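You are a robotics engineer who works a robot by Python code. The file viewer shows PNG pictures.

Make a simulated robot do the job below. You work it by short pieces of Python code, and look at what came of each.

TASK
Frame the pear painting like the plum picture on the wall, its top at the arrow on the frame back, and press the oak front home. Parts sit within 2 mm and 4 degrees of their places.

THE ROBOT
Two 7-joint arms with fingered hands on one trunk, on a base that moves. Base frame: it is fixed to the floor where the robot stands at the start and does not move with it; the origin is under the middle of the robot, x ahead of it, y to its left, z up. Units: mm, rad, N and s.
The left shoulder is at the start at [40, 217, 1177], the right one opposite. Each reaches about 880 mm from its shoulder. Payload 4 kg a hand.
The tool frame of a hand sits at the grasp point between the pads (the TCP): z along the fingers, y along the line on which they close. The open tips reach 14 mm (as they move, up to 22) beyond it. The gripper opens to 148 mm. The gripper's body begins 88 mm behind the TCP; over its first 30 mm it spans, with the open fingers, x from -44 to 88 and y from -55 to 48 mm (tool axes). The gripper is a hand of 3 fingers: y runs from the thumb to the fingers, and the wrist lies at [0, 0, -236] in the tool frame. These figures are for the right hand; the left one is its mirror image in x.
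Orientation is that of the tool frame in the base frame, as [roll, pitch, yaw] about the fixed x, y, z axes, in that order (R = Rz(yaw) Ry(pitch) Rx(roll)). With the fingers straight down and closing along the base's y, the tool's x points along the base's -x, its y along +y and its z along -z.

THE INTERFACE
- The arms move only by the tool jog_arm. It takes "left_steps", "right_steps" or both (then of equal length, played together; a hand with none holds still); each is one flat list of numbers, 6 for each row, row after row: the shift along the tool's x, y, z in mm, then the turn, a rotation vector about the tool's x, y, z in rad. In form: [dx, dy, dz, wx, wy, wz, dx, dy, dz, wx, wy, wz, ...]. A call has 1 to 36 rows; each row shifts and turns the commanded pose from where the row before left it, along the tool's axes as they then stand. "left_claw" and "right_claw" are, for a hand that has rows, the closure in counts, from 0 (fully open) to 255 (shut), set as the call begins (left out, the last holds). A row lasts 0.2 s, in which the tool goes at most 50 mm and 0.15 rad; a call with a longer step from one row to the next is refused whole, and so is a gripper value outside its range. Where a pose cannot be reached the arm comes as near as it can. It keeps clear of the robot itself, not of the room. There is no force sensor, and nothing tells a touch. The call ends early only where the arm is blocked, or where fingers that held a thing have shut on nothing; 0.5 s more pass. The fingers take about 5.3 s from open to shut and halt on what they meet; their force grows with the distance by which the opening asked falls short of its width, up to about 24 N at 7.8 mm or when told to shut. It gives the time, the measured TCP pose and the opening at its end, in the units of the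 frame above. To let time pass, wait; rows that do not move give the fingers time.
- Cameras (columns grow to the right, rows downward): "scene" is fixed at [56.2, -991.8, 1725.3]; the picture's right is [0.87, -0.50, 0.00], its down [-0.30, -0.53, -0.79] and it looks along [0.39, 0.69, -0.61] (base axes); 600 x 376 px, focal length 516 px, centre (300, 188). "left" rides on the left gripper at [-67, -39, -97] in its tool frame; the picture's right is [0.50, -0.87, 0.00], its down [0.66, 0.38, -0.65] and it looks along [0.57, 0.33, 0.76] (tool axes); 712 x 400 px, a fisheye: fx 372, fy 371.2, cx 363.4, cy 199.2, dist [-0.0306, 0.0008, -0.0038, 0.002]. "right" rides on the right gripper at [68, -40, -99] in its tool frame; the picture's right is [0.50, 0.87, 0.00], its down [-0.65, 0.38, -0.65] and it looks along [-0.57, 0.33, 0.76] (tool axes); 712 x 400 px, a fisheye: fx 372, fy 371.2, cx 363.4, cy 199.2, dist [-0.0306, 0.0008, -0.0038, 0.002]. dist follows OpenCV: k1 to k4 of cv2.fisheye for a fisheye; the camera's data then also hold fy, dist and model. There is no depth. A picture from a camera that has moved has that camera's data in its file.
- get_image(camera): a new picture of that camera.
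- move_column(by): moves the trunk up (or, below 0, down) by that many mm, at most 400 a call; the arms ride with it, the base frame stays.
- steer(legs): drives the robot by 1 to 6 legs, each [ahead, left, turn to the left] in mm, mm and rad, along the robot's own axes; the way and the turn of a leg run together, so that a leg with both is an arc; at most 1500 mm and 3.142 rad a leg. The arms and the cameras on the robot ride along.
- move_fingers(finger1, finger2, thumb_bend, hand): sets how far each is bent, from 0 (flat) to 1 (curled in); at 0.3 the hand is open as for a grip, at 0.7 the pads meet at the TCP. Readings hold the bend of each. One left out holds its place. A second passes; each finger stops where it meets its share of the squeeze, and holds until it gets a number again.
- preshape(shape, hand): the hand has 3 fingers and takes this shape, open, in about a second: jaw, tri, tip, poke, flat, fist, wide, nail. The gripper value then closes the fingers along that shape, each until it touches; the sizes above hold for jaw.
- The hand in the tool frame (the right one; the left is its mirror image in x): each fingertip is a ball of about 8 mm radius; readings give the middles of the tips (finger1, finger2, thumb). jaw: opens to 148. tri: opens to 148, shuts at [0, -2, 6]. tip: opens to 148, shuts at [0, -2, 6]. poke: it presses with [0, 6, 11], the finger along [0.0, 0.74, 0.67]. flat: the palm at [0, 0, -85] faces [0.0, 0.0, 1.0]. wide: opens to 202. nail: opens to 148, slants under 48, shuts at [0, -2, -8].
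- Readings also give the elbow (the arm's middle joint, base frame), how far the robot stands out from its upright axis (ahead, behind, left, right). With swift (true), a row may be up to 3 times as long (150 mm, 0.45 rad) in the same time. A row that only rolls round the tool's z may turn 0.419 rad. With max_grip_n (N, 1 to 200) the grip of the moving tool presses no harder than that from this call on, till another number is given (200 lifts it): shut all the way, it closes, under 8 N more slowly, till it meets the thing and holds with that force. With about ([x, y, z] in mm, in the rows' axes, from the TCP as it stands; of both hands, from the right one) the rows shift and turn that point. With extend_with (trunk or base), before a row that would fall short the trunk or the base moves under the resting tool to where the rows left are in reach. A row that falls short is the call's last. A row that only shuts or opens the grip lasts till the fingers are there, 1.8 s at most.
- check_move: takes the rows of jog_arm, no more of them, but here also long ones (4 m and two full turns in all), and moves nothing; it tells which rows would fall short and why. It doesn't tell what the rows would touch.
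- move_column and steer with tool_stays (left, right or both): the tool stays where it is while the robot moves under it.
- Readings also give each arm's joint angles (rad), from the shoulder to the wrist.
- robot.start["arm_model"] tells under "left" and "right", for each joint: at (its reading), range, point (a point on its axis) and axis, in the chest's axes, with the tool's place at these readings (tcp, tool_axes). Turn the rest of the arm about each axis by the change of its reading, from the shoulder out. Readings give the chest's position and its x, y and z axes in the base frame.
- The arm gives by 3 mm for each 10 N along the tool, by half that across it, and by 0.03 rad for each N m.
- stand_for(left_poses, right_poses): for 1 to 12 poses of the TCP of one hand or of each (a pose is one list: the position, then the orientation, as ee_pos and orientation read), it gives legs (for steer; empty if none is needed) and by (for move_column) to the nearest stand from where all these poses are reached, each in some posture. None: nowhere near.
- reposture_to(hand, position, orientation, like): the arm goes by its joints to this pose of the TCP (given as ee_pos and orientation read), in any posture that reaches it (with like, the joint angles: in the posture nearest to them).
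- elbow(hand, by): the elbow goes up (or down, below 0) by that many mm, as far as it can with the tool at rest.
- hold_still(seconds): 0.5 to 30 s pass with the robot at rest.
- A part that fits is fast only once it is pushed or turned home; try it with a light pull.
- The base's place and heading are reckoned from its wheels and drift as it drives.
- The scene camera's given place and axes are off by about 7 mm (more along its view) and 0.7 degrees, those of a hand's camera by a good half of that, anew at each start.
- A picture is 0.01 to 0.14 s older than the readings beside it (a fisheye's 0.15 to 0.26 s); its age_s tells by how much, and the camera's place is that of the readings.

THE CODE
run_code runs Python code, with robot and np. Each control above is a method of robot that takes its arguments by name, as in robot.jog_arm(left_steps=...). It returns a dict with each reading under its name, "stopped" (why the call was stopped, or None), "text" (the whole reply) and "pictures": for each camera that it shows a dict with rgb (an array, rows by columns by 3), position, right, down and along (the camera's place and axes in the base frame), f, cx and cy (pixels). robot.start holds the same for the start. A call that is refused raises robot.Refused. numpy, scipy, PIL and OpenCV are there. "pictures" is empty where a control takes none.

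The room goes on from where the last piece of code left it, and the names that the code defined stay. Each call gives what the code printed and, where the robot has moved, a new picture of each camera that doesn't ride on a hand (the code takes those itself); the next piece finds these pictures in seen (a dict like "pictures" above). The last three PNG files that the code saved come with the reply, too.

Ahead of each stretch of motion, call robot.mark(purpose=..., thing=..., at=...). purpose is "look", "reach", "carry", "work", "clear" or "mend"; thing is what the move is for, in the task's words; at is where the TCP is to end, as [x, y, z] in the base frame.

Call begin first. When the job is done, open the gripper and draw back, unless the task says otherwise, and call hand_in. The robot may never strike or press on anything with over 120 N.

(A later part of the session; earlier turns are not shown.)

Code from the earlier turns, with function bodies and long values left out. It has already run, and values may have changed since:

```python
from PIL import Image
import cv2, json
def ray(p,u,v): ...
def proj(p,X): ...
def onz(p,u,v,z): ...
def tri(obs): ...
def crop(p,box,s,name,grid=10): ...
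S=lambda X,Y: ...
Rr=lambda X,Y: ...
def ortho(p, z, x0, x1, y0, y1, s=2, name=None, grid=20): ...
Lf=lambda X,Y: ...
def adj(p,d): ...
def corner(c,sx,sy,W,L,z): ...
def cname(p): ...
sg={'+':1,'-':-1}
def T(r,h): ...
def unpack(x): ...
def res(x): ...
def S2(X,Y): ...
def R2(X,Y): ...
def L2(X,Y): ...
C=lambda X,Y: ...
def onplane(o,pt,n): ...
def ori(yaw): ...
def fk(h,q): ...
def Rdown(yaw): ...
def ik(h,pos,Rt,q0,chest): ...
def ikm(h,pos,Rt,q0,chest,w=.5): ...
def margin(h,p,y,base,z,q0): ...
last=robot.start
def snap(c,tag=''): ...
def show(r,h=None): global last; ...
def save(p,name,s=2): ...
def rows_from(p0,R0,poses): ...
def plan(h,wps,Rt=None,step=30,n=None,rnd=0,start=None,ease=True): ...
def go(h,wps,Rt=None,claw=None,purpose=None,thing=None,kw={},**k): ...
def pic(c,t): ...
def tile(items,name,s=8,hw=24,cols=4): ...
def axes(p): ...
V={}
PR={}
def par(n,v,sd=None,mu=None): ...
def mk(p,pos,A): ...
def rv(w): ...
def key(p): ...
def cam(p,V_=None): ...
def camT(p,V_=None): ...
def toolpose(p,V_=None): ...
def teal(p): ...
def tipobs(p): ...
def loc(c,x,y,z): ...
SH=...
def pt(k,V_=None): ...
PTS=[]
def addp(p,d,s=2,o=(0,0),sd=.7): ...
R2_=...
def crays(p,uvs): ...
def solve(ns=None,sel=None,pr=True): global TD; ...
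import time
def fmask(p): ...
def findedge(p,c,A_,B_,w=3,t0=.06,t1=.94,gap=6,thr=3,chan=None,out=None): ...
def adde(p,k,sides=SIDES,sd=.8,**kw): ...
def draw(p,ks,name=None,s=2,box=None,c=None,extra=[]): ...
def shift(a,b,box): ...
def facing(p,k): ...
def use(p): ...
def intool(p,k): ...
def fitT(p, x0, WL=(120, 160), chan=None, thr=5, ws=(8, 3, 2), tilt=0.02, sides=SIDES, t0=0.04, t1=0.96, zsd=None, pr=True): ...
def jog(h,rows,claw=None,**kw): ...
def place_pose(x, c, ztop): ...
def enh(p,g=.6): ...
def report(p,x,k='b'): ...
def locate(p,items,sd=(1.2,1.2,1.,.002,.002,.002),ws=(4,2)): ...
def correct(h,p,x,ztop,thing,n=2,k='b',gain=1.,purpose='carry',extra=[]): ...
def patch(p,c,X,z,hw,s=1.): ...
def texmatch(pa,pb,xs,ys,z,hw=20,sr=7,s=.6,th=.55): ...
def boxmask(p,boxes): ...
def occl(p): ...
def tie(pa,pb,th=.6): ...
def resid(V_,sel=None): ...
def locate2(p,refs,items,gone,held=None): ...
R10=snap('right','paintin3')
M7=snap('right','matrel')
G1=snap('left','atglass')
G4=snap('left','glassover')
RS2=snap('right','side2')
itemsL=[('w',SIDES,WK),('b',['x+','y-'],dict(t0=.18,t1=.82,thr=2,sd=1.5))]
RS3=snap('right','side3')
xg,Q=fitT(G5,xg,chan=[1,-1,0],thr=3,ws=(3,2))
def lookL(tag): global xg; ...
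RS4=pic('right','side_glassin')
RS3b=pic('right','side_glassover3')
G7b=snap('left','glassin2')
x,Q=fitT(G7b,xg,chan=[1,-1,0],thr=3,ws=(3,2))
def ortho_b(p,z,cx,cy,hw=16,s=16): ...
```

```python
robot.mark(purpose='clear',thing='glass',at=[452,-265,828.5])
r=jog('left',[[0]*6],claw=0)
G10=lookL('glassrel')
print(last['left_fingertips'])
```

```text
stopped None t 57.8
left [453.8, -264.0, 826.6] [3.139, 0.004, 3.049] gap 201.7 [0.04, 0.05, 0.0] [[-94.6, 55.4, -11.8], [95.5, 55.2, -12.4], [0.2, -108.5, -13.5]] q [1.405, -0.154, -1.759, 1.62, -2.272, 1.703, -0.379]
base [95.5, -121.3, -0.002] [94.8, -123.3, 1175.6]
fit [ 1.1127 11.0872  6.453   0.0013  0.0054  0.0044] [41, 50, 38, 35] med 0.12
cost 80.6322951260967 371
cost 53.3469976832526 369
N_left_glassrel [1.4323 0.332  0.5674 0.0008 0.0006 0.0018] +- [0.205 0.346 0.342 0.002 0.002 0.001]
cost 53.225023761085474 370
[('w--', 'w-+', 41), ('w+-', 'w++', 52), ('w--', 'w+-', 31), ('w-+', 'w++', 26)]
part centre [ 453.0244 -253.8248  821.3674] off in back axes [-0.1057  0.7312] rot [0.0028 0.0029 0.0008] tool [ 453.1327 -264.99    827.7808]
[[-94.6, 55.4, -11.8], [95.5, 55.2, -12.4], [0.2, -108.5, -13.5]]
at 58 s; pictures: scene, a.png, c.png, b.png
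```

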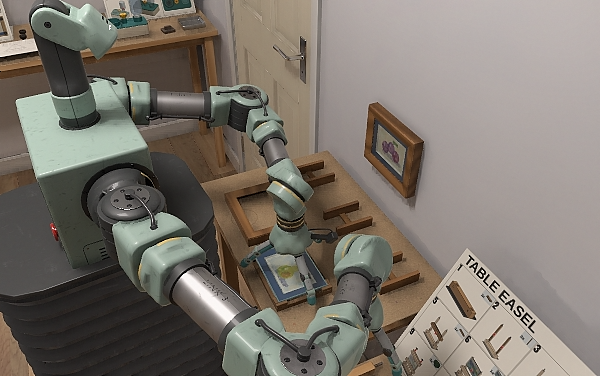

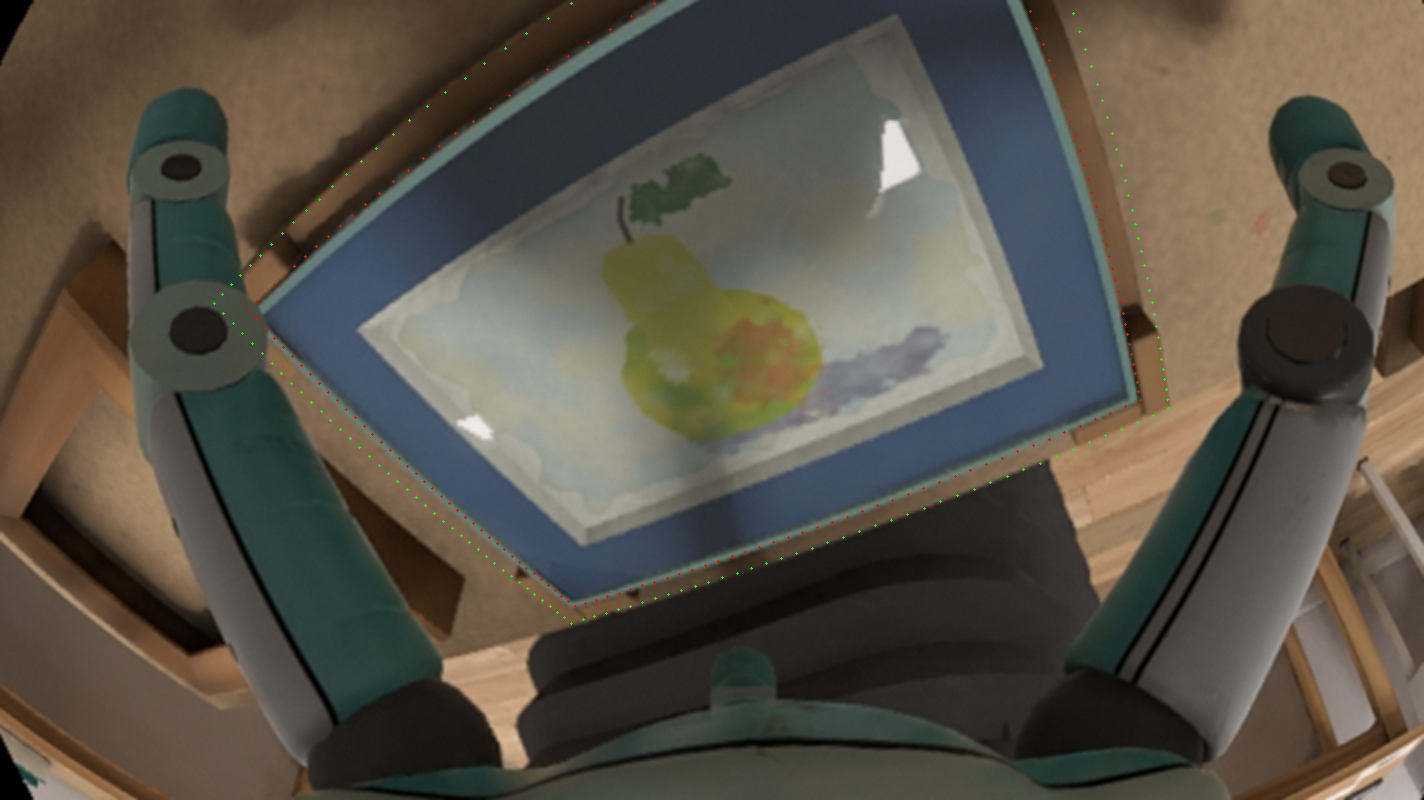

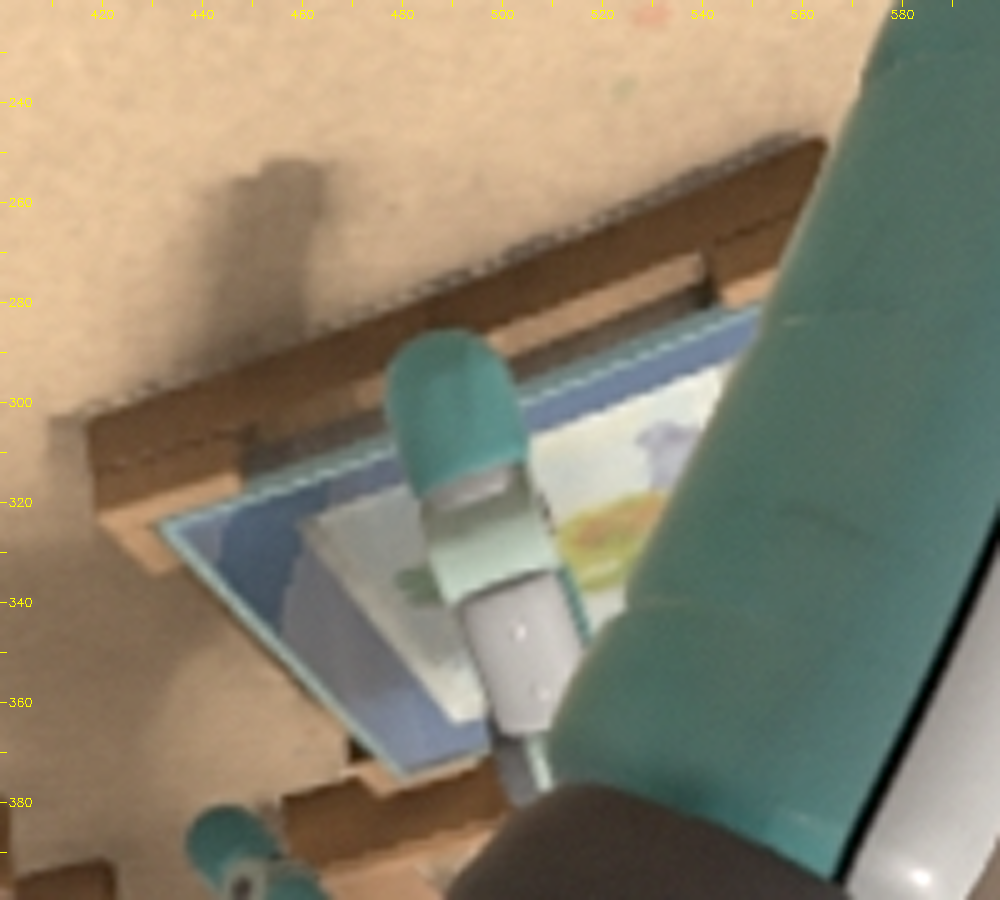

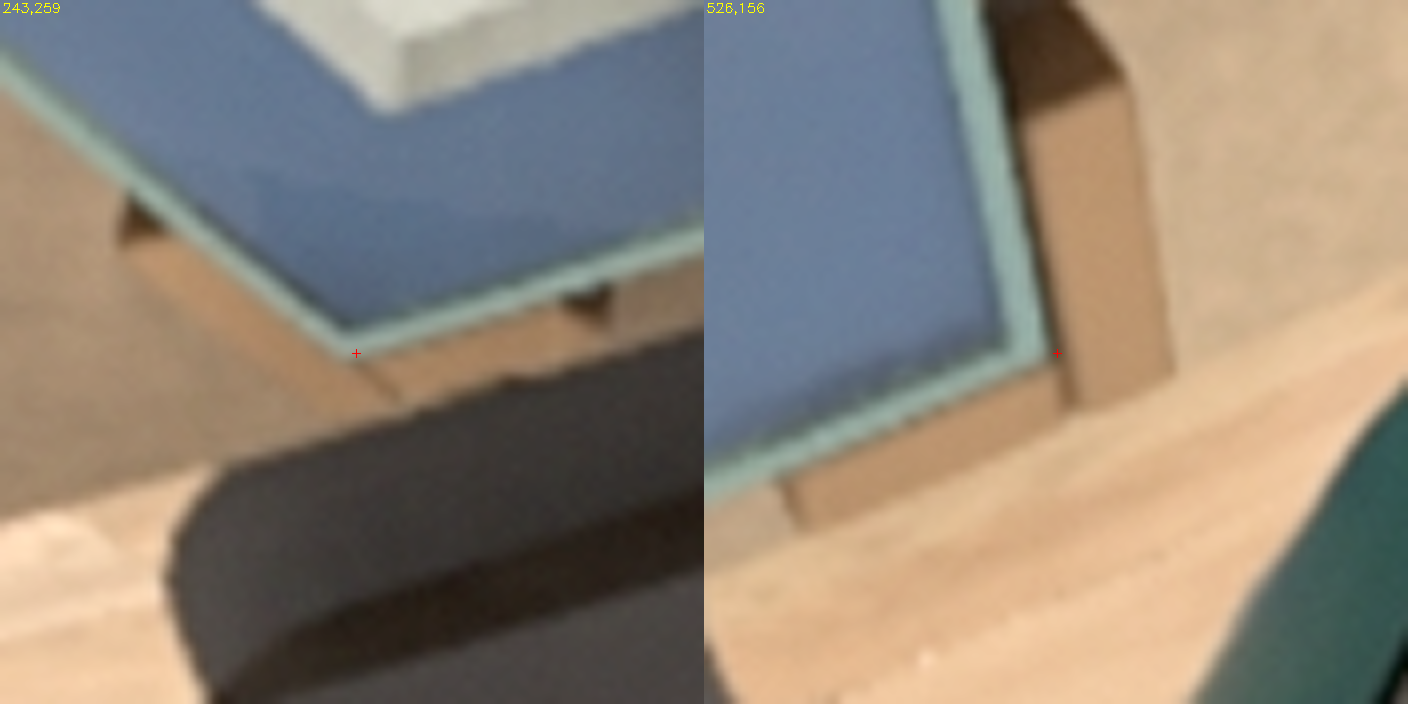

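```python
c=camT(G10)
for j,(X,Y) in enumerate([(181,167),(1347,175),(199,330),(1308,328)]):
    rad=np.array([-.866,.5,0]) if j%2==0 else np.array([0,-1.,0]);nn=np.array([-.5,-.866,0]) if j%2==0 else np.array([-1.,0,0])
    q=onplane((c,X/2-.5,Y/2-.5),nn*(9.5 if j<2 else 10.5),nn);print(j,q@rad,q[2])
tgo,Rto=place_pose(np.array([0,6.3,-12.2,0,0,0]),V['o'],V['zo'][0]);print(tgo)
t0_,R0_=T(last,'left')
r=go('left',[t0_+[3,15,24],tgo+[-4,-20,42],tgo+[0,0,26]],Rto,purpose='reach',thing='oak front',step=24,rnd=8)
time.sleep(.5)
O1=snap('left','overoak');RS5=snap('right','side_stack');O1['gone']='pmg';use(O1)
draw(O1,'oiu','a.png');save(enh(O1,.75),'b.png');crop(enh(RS5,.8),(400,220,600,400),5,'c.png')
```

```text
0 94.59354739299899 -29.4516824443982
1 99.27795710759835 -34.15766828314415
2 73.55574190239545 -55.33309130788904
3 74.95062048251062 -55.860951829314104
[498.573  -35.107  810.0589]
stopped None t 60.6
left [497.9, -35.6, 836.6] [3.141, 0.004, 3.041] gap 201.7 [0.04, 0.05, 0.0] [[-96.1, 55.8, -11.8], [95.5, 55.2, -12.4], [0.2, -108.5, -13.5]] q [1.477, 0.473, -1.808, 2.026, -2.265, 1.623, -0.569]
base [95.5, -121.3, -0.002] [97.1, -121.6, 1177.2]
at 61 s; pictures: scene, a.png, b.png, c.png
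```

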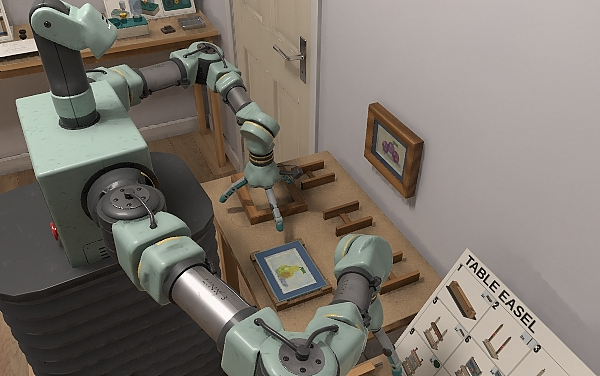

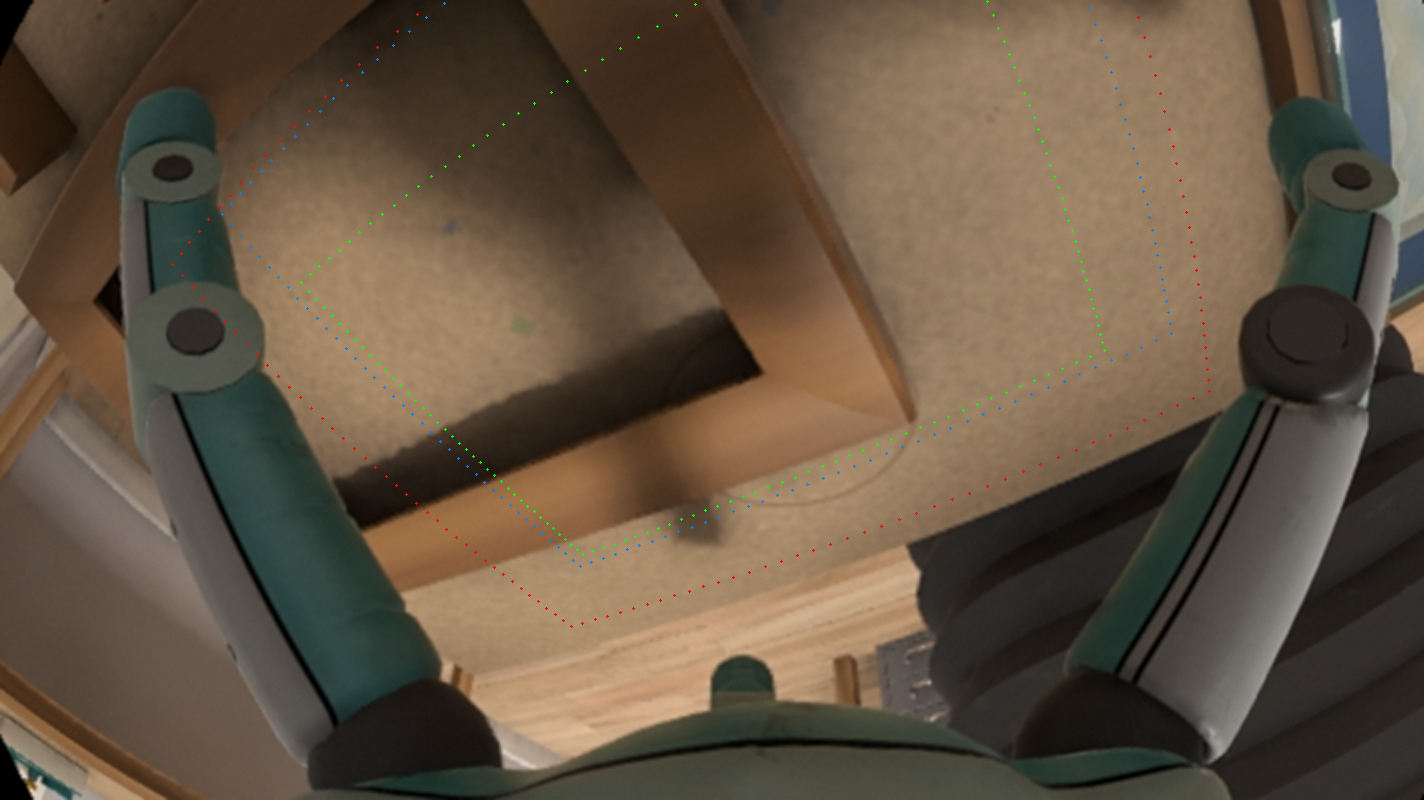

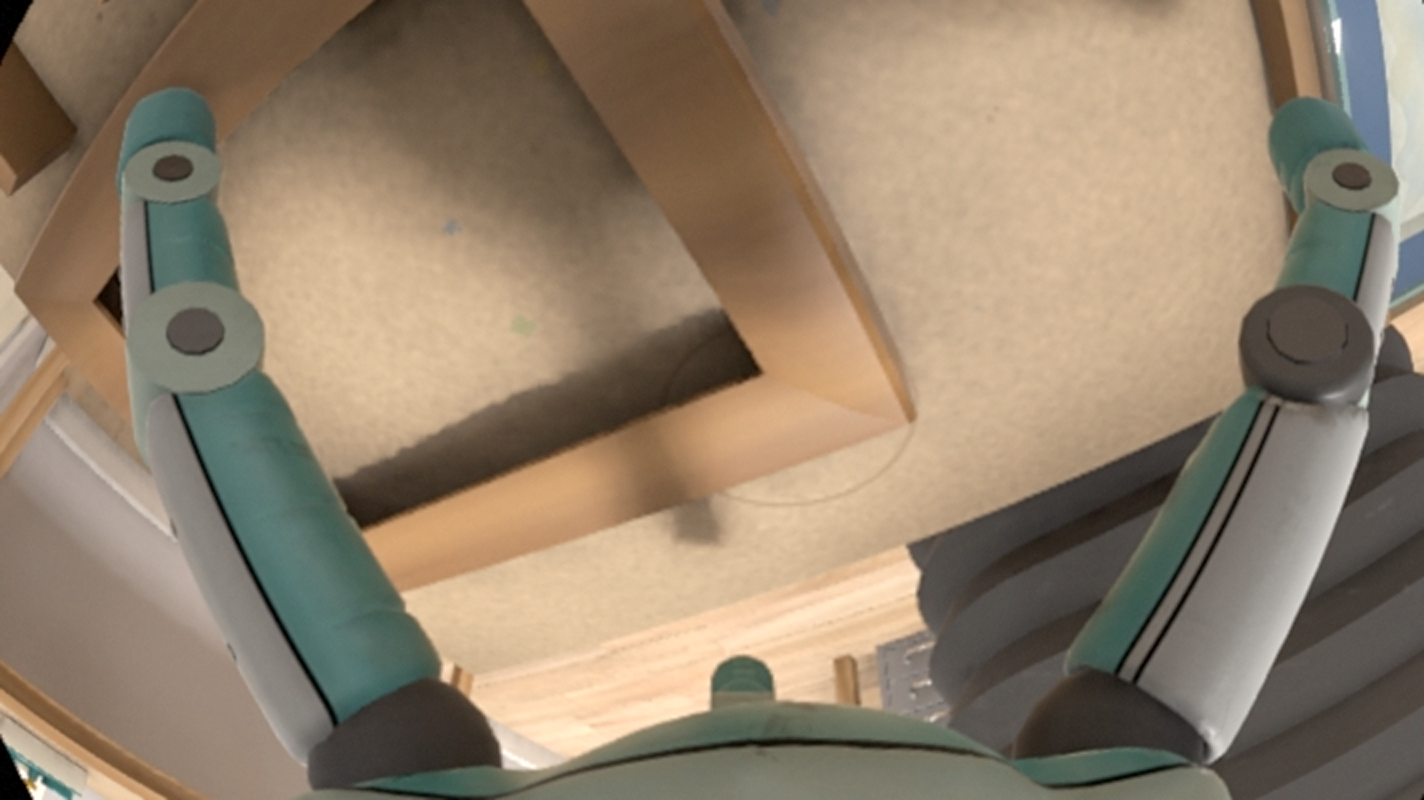

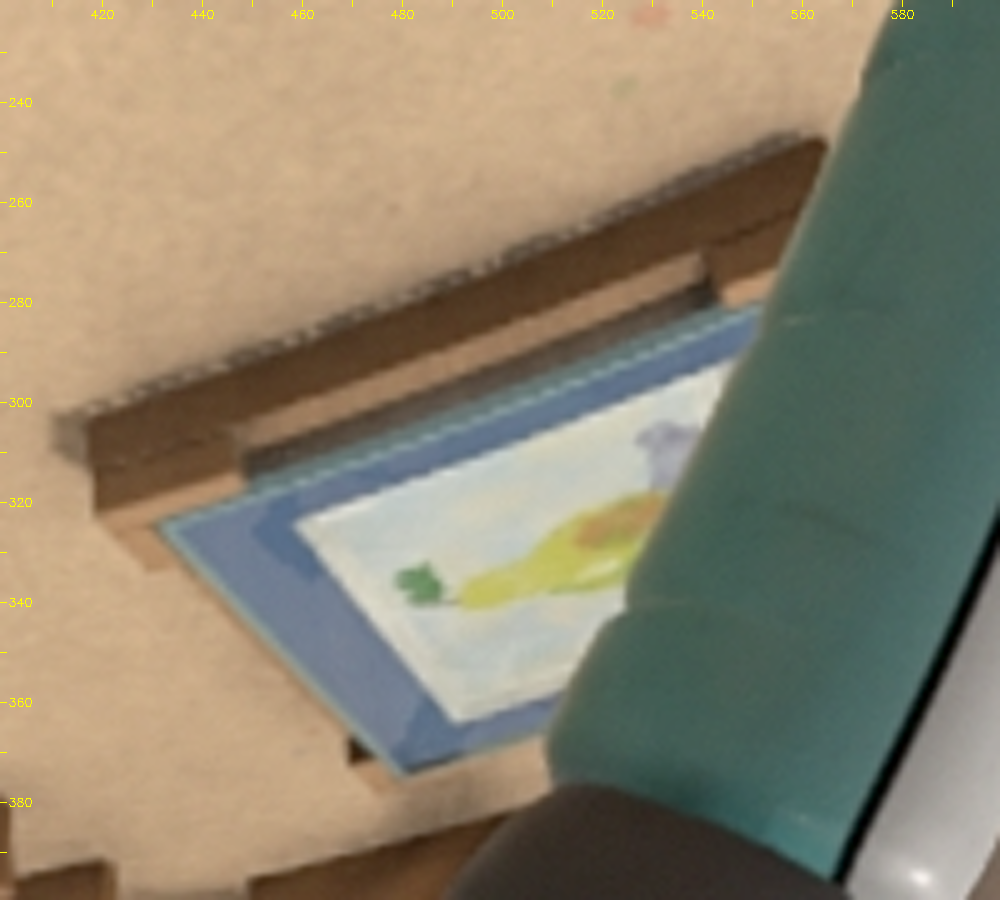

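```python
O1b=snap('left','overoak2');O1b['gone']='pmg';print(shift(O1,O1b,(300,130,470,230)),r['text'][:300])
par('o2',V['o']+[32,80,0]);SH.update({'O':('o2','WLo','zo'),'U':('o2','WLo','zt'),'I':('o2','WLi','zi')})
addp(O1b,{'I--':(763,374),'I++':(94,299),'O--':(911,421),'O++':(15,291)})
solve(['o2'],sel=lambda q:q is O1b)
for p,k,uv,sd in PTS:
    if p is O1b:print(k,proj(cam(p),pt(k))-uv)
draw(O1b,'OIUbc','a.png')
SC=snap('scene','oakmoved');draw(SC,'OUcK','b.png',6,(195,140,450,330));
```

```text
[0.0151 0.0157] time_s: 60.6
left_ee_pos: [497.9, -35.6, 836.6]
left_orientation: [3.141, 0.004, 3.041]
left_finger_gap: 201.7
left_shape: wide
left_bend: [0.04, 0.05, 0.0]
left_fingertips: [[-96.1, 55.8, -11.8], [95.5, 55.2, -12.4], [0.2, -108.5, -13.5]]
left_joint angles: [1.477, 0.473, -1.808, 2.026, -2.265, 1.6
o2 [542.0622  37.3533  -0.1458] +- [0.282 0.379 0.003]
cost 62.59632847247717 237
I-- [-0.8924  0.2719]
I++ [-0.1519  3.2625]
O-- [ 1.7484 -0.087 ]
O++ [-0.5879 -1.587 ]
at 61 s; pictures: a.png, b.png
```

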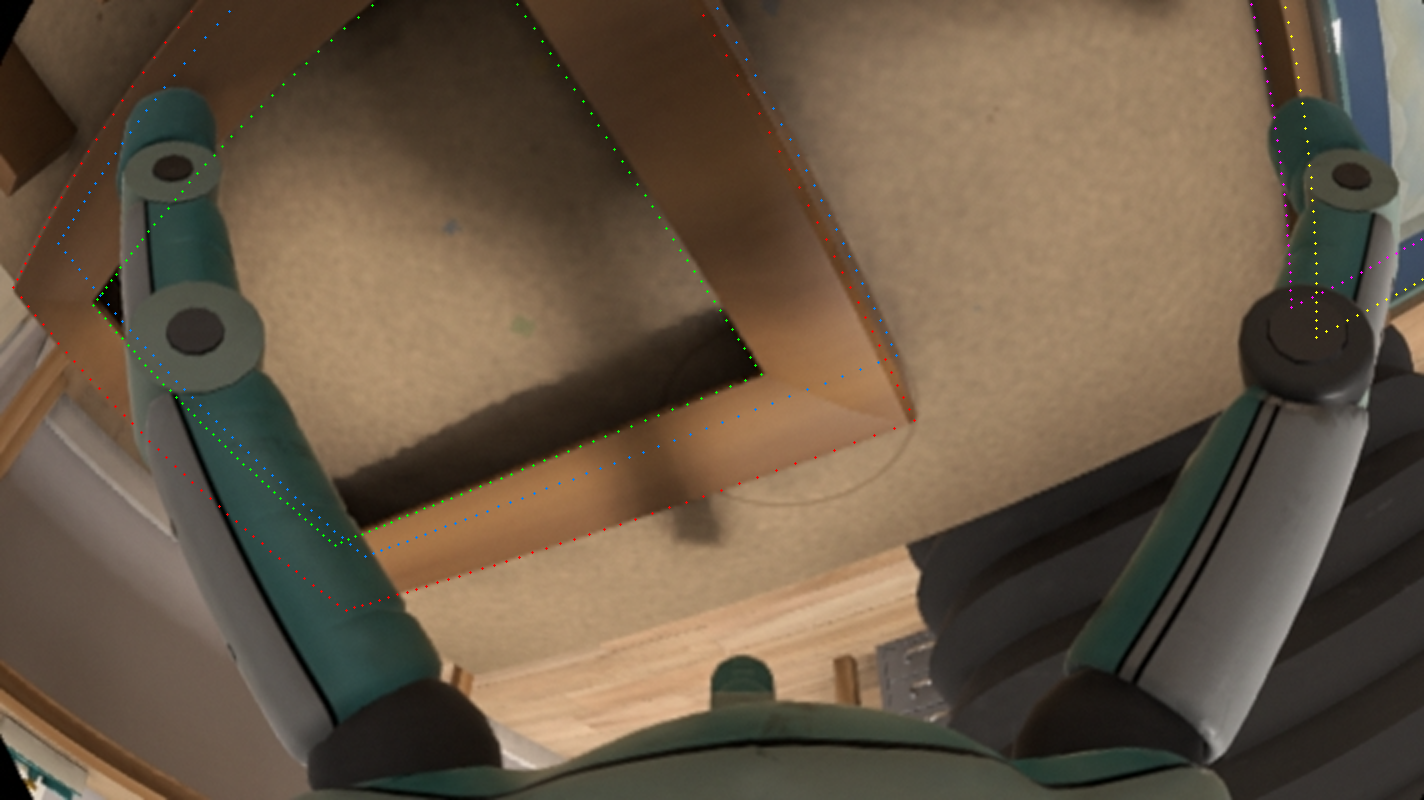

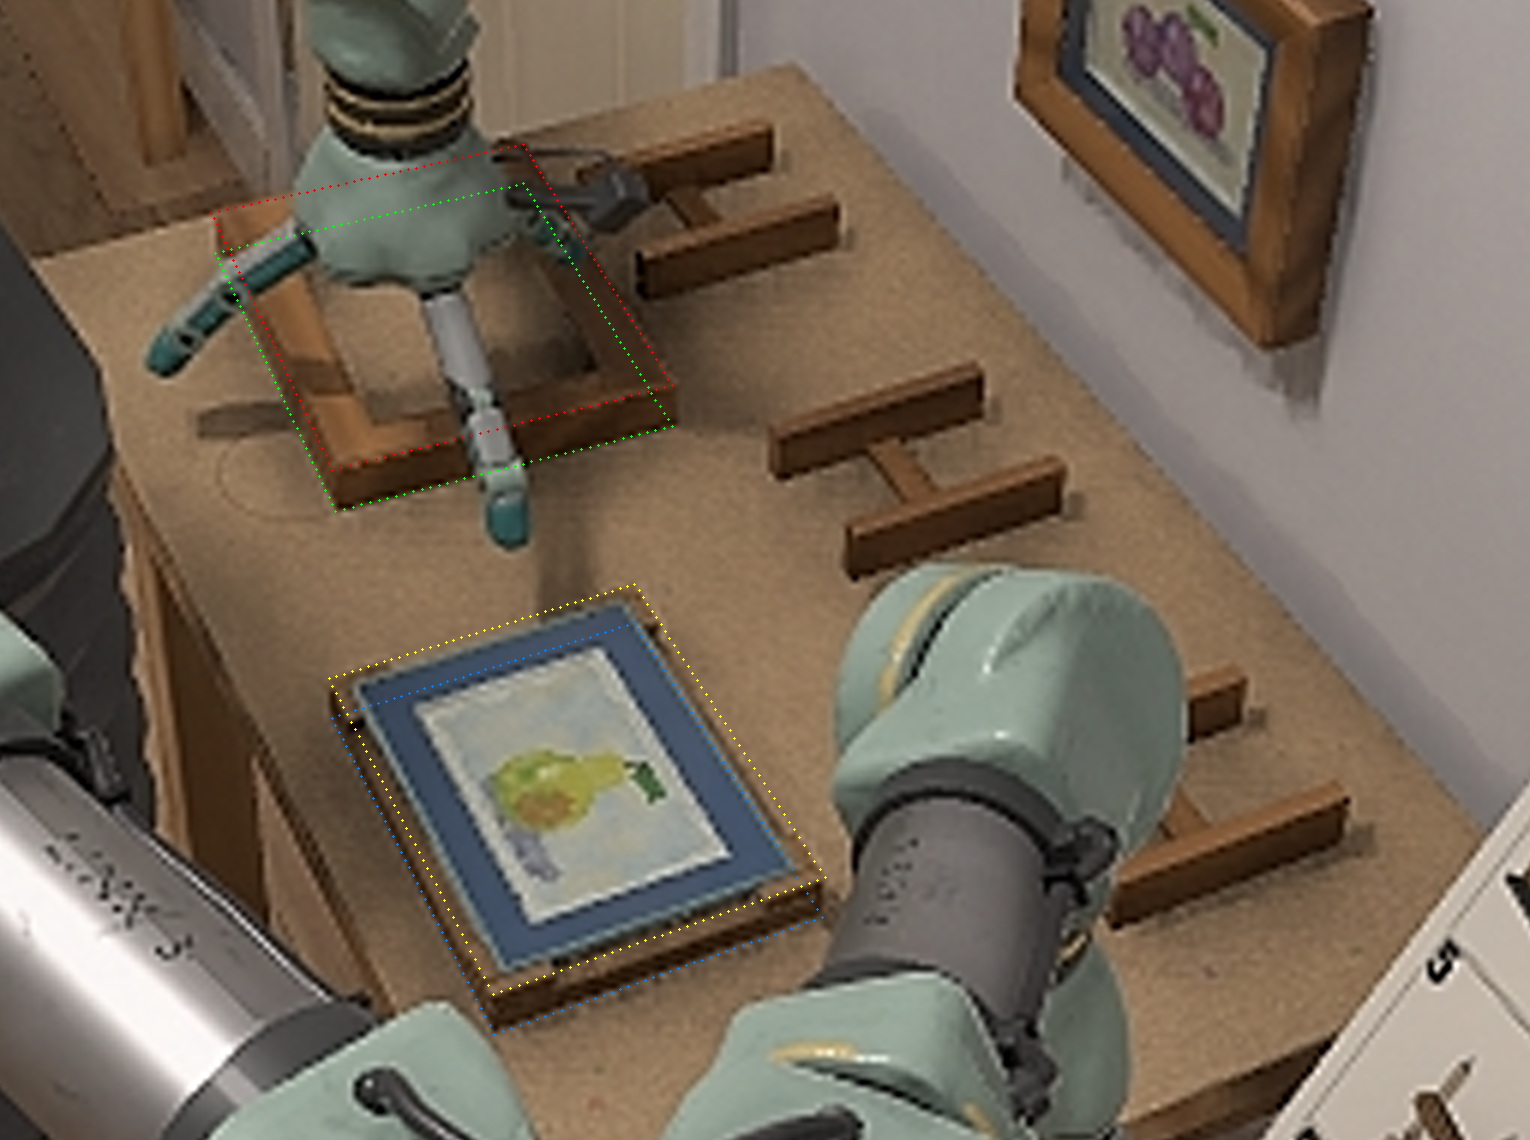

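```python
rk=np.array([onz(cam(G1),X/2-.5,Y/2-.5,825.6) for X,Y in [(680,532),(709,520),(930,433),(967,415)]]);print(rk)
print('now',onz(cam(O1b),75/2-.5,130/2-.5,798),onz(cam(O1b),12/2-.5,193/2-.5,825.6),shift(pic('scene','overback'),SC,(318,168,342,190)))
O1b['gone']='pmgo';PR[key(O1b)]=(np.zeros(6),np.array([1,1,.8,.002,.002,.002]))
for w in (4,2):
    adde(O1b,'I',['x-','y-','x+'],w=w,thr=3,sd=1.5);adde(O1b,'O',['x-','x+'],w=w,thr=2,sd=2.);adde(O1b,'U',['y-'],w=w,thr=2,sd=1.5);adde(O1b,'c',['y+'],w=w,thr=2,sd=1.5,chan=[.6,.6,.6])
    solve(['o2',key(O1b)],sel=lambda q:q is O1b)
for yy in (6.3,10,13):
    tgo,Rto=place_pose(np.array([0,yy,-8,0,0,0]),V['o2'],V['zo'][0])
    f1=tgo+Rto@np.array([-95.5,55.5,-12]);print(yy,tgo,f1,np.linalg.norm((rk-f1)[:,:2],axis=1))
draw(O1b,'OIUbc','a.png');crop(enh(G1,.75),(410,130,712,360),5,'b.png')
```

```text
[[647.0955  88.7786 825.6   ]
 [646.6238  79.5544 825.6   ]
 [640.753   19.522  825.6   ]
 [640.5967   9.7912 825.6   ]]
Traceback (most recent call last):
  File "code54", line 3, in <module>
    print('now',onz(cam(O1b),75/2-.5,130/2-.5,798),onz(cam(O1b),12/2-.5,193/2-.5,825.6),shift(pic('scene','overback'),SC,(318,168,342,190)))
                                                                                        ~~~~~^^^^^^^^^^^^^^^^^^^^^^^^^^^^^^^^^^^^^^^^^^^^^^
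  File "code17", line 6, in shift
    return cv2.findTransformECC(g(a),g(b),np.eye(2,3,dtype=np.float32),cv2.MOTION_TRANSLATION)[1][:,2]
           ~~~~~~~~~~~~~~~~~~~~^^^^^^^^^^^^^^^^^^^^^^^^^^^^^^^^^^^^^^^^^^^^^^^^^^^^^^^^^^^^^^^
cv2.error: OpenCV(4.12.0) /io/opencv/modules/video/src/ecc.cpp:589: error: (-7:Iterations do not converge) The algorithm stopped before its convergence. The correlation is going to be minimized. Images may be uncorrelated or non-overlapped in function 'findTransformECC'
at 61 s; pictures: none, as the robot has not moved
```

```python
print('now',onz(cam(O1b),75/2-.5,130/2-.5,798),onz(cam(O1b),12/2-.5,193/2-.5,825.6))
O1b['gone']='pmgo';PR[key(O1b)]=(np.zeros(6),np.array([1,1,.8,.002,.002,.002]))
for w in (4,2):
    adde(O1b,'I',['x-','y-','x+'],w=w,thr=3,sd=1.5);adde(O1b,'O',['x-','x+'],w=w,thr=2,sd=2.);adde(O1b,'U',['y-'],w=w,thr=2,sd=1.5);adde(O1b,'c',['y+'],w=w,thr=2,sd=1.5,chan=[.6,.6,.6])
    solve(['o2',key(O1b)],sel=lambda q:q is O1b)
for yy in (6.3,10,13):
    tgo,Rto=place_pose(np.array([0,yy,-8,0,0,0]),V['o2'],V['zo'][0])
    f1=tgo+Rto@np.array([-95.5,55.5,-12]);print(yy,tgo,f1,np.linalg.norm((rk-f1)[:,:2],axis=1))
draw(O1b,'OIUbc','a.png');crop(enh(G1,.75),(410,130,712,360),5,'b.png')
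```

```text
now [645.6151  80.7798 798.    ] [643.9704  85.7074 825.6   ]
o2 [542.573   35.4855  -0.1468] +- [1.081 0.418 0.003]
N_left_overoak2 [-0.0793 -0.9266 -0.0744  0.0004 -0.003   0.0003] +- [0.998 0.507 0.253 0.001 0.002 0.002]
cost 115.66781823141577 447
o2 [542.5558  35.1562  -0.1471] +- [1.079 0.418 0.003]
N_left_overoak2 [-0.0958 -1.1778 -0.2651  0.0011 -0.0027  0.0004] +- [0.999 0.516 0.251 0.001 0.002 0.002]
cost 83.09508932336183 452
6.3 [541.6324  28.9242 814.2589] [644.2355  69.8277 826.2589] [19.1655 10.0155 50.4261 60.1467]
10 [541.0901  25.2642 814.2589] [643.6932  66.1677 826.2589] [22.8654 13.7037 46.7382 56.4614]
13 [540.6504  22.2966 814.2589] [643.2535  63.2001 826.2589] [25.8654 16.6979 43.7496 53.4749]
at 61 s; pictures: a.png, b.png
```

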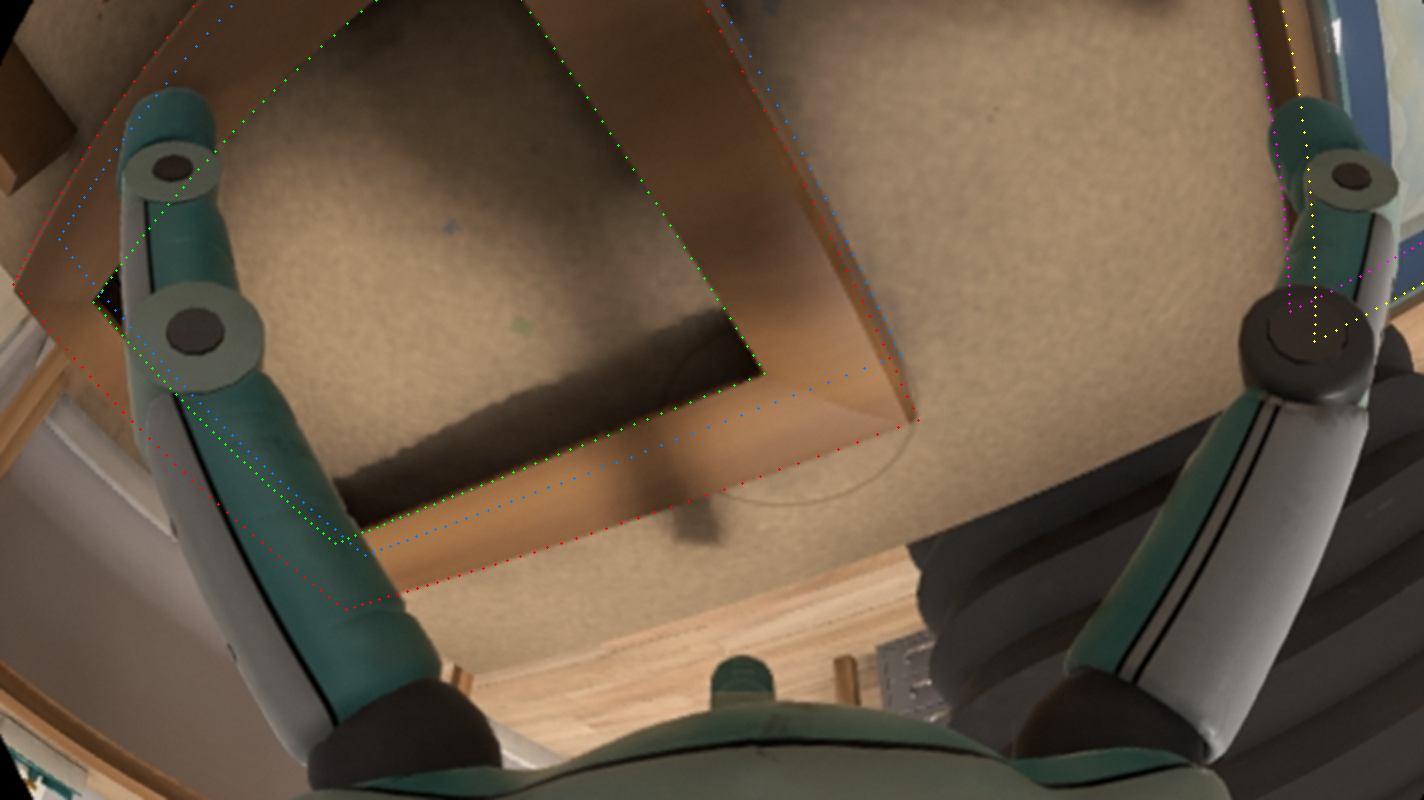

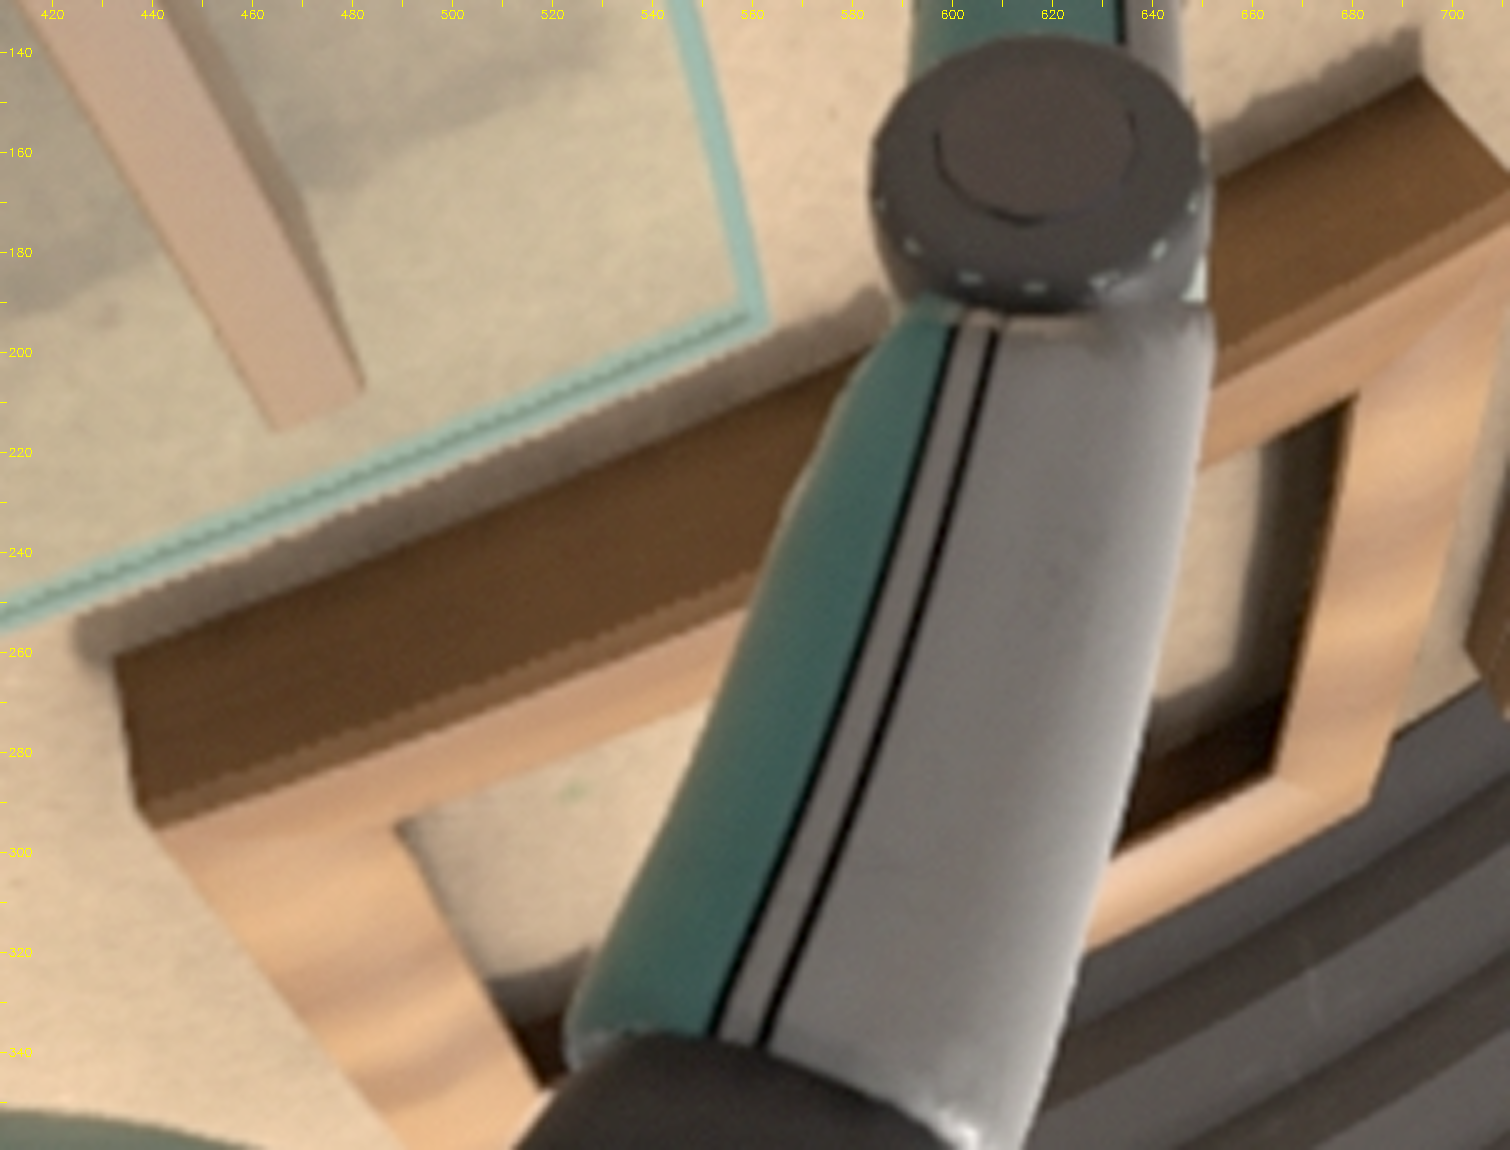

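```python
tgo,Rto=place_pose(np.array([0,9.5,-8.7,0,0,0]),V['o2'],V['zo'][0]);print(tgo)
r=go('left',[tgo+[0,0,21],tgo],Rto,purpose='reach',thing='oak front',step=11,rnd=4,start=toolpose(O1b))
time.sleep(.5)
O2=snap('left','atoak');O2['gone']='pmgo';use(O2)
def oakT(x,k):
    WL,z={'O':(V['WLo'],0),'I':(V['WLi'],V['zo'][0]-V['zi'][0]),'U':(V['WLo'],V['zo'][0]-V['zt'][0])}[k]
    return [x[:3]+rv(x[3:])@np.array([sg[e[0]]*WL[0]/2,sg[e[1]]*WL[1]/2,z]) for e in('--','-+','++','+-')]
xi,Q=fitT(O2,[0,9.5,-6.2,0,0,0],WL=V['WLi'],thr=3,ws=(8,3,2),tilt=.004)
draw(O2,'OI','a.png');draw(O2,'','b.png',c=camT(O2),extra=[Q]);
```

```text
[541.1634  25.7588 813.5589]
stopped None t 62.9
left [542.3, 27.9, 815.4] [-3.137, -0.009, 2.988] gap 201.7 [0.04, 0.05, 0.0] [[-96.1, 55.8, -11.8], [95.5, 55.2, -12.4], [0.2, -108.5, -13.5]] q [1.468, 0.6, -1.847, 1.881, -2.199, 1.522, -0.848]
base [95.5, -121.3, -0.002] [97.3, -121.4, 1177.2]
fit [-0.1794 10.3135 -5.2035  0.0007 -0.0038 -0.0028] [46, 43, 39, 34] med 0.15
at 63 s; pictures: scene, a.png, b.png
```

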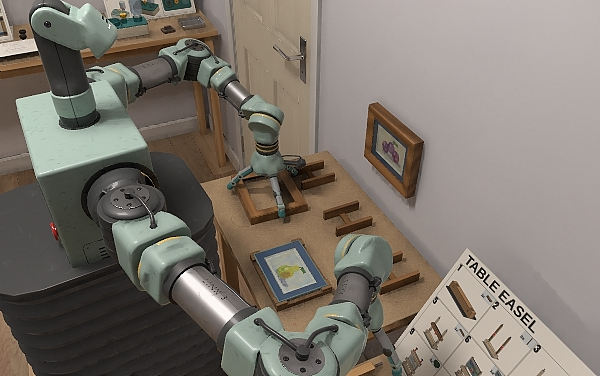

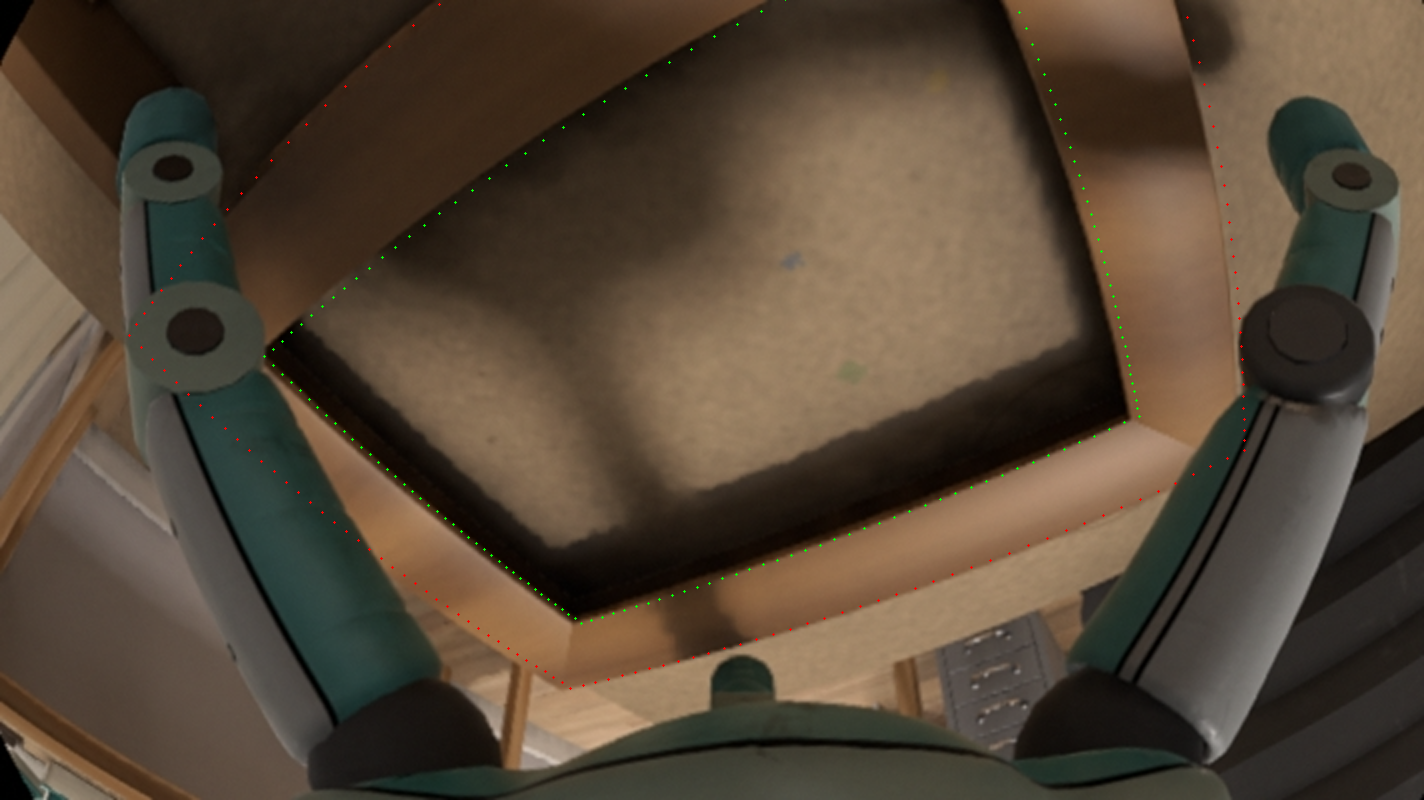

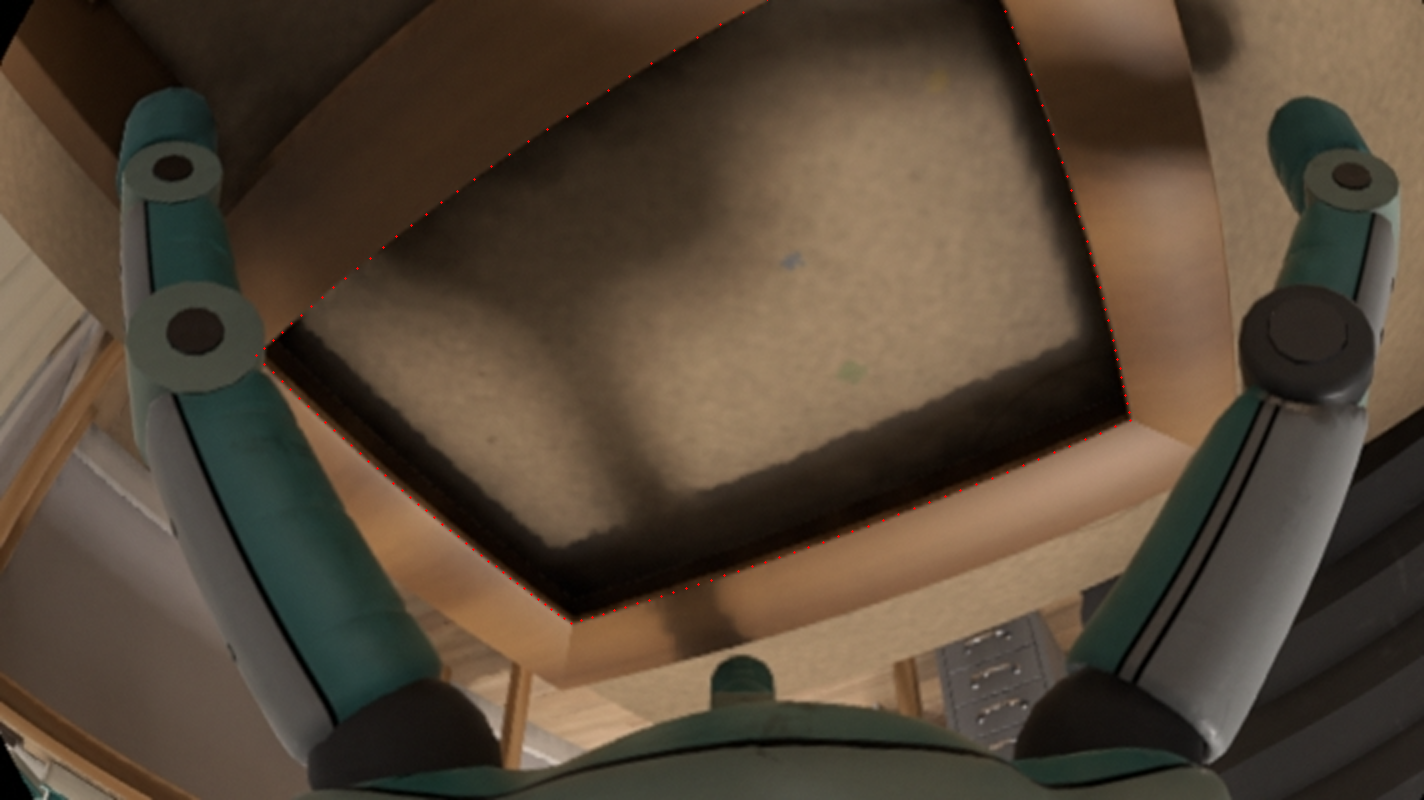

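```python
robot.mark(purpose='reach',thing='oak front',at=[542.5,30,814.3])
r=jog('left',[[-.2,2.6,1.1,0,0,0]]+[[0]*6]*5,claw=255,max_grip_n=12)
time.sleep(.7)
O3=snap('left','gripoak');xi,Q=fitT(O3,[0,7.5,-6.2,0,0,0],WL=V['WLi'],thr=3,ws=(8,3,2))
draw(O3,'','a.png',c=camT(O3),extra=[Q])
if -9<xi[2]<-4 and last['left_finger_gap']>170 and abs(xi[1]-7.5)<5:
    t0_,R0_=T(last,'left')
    r=go('left',[t0_+[0,0,10]],purpose='carry',thing='oak front',n=3)
    time.sleep(.7)
    O4=snap('left','liftoak');xi,Q=fitT(O4,xi,WL=V['WLi'],thr=3,ws=(8,3,2))
    draw(O4,'','b.png',c=camT(O4),extra=[Q])
```

```text
stopped None t 64.6
left [542.5, 29.1, 812.9] [-3.137, -0.005, 2.988] gap 185.4 [0.13, 0.15, 0.12] [[-88.4, 50.2, -7.1], [86.3, 49.0, -6.0], [-0.6, -96.7, -4.6]] q [1.466, 0.604, -1.848, 1.881, -2.199, 1.518, -0.85]
base [95.5, -121.4, -0.002] [96.7, -121.9, 1177.2]
fit [-0.3778  9.8403 -7.1186  0.0012 -0.002  -0.002 ] [45, 44, 39, 32] med 0.13
stopped None t 65.8
left [541.9, 29.7, 822.9] [-3.137, -0.007, 2.988] gap 183.4 [0.14, 0.16, 0.14] [[-87.5, 49.5, -6.4], [85.6, 47.7, -5.3], [0.1, -94.0, -3.4]] q [1.485, 0.611, -1.843, 1.894, -2.187, 1.532, -0.855]
base [95.5, -121.3, -0.002] [97.3, -121.3, 1177.1]
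fit [-0.6146 12.5771 -3.7488  0.0227 -0.0037 -0.0011] [47, 44, 39, 31] med 0.14
at 66 s; pictures: scene, a.png, b.png
```

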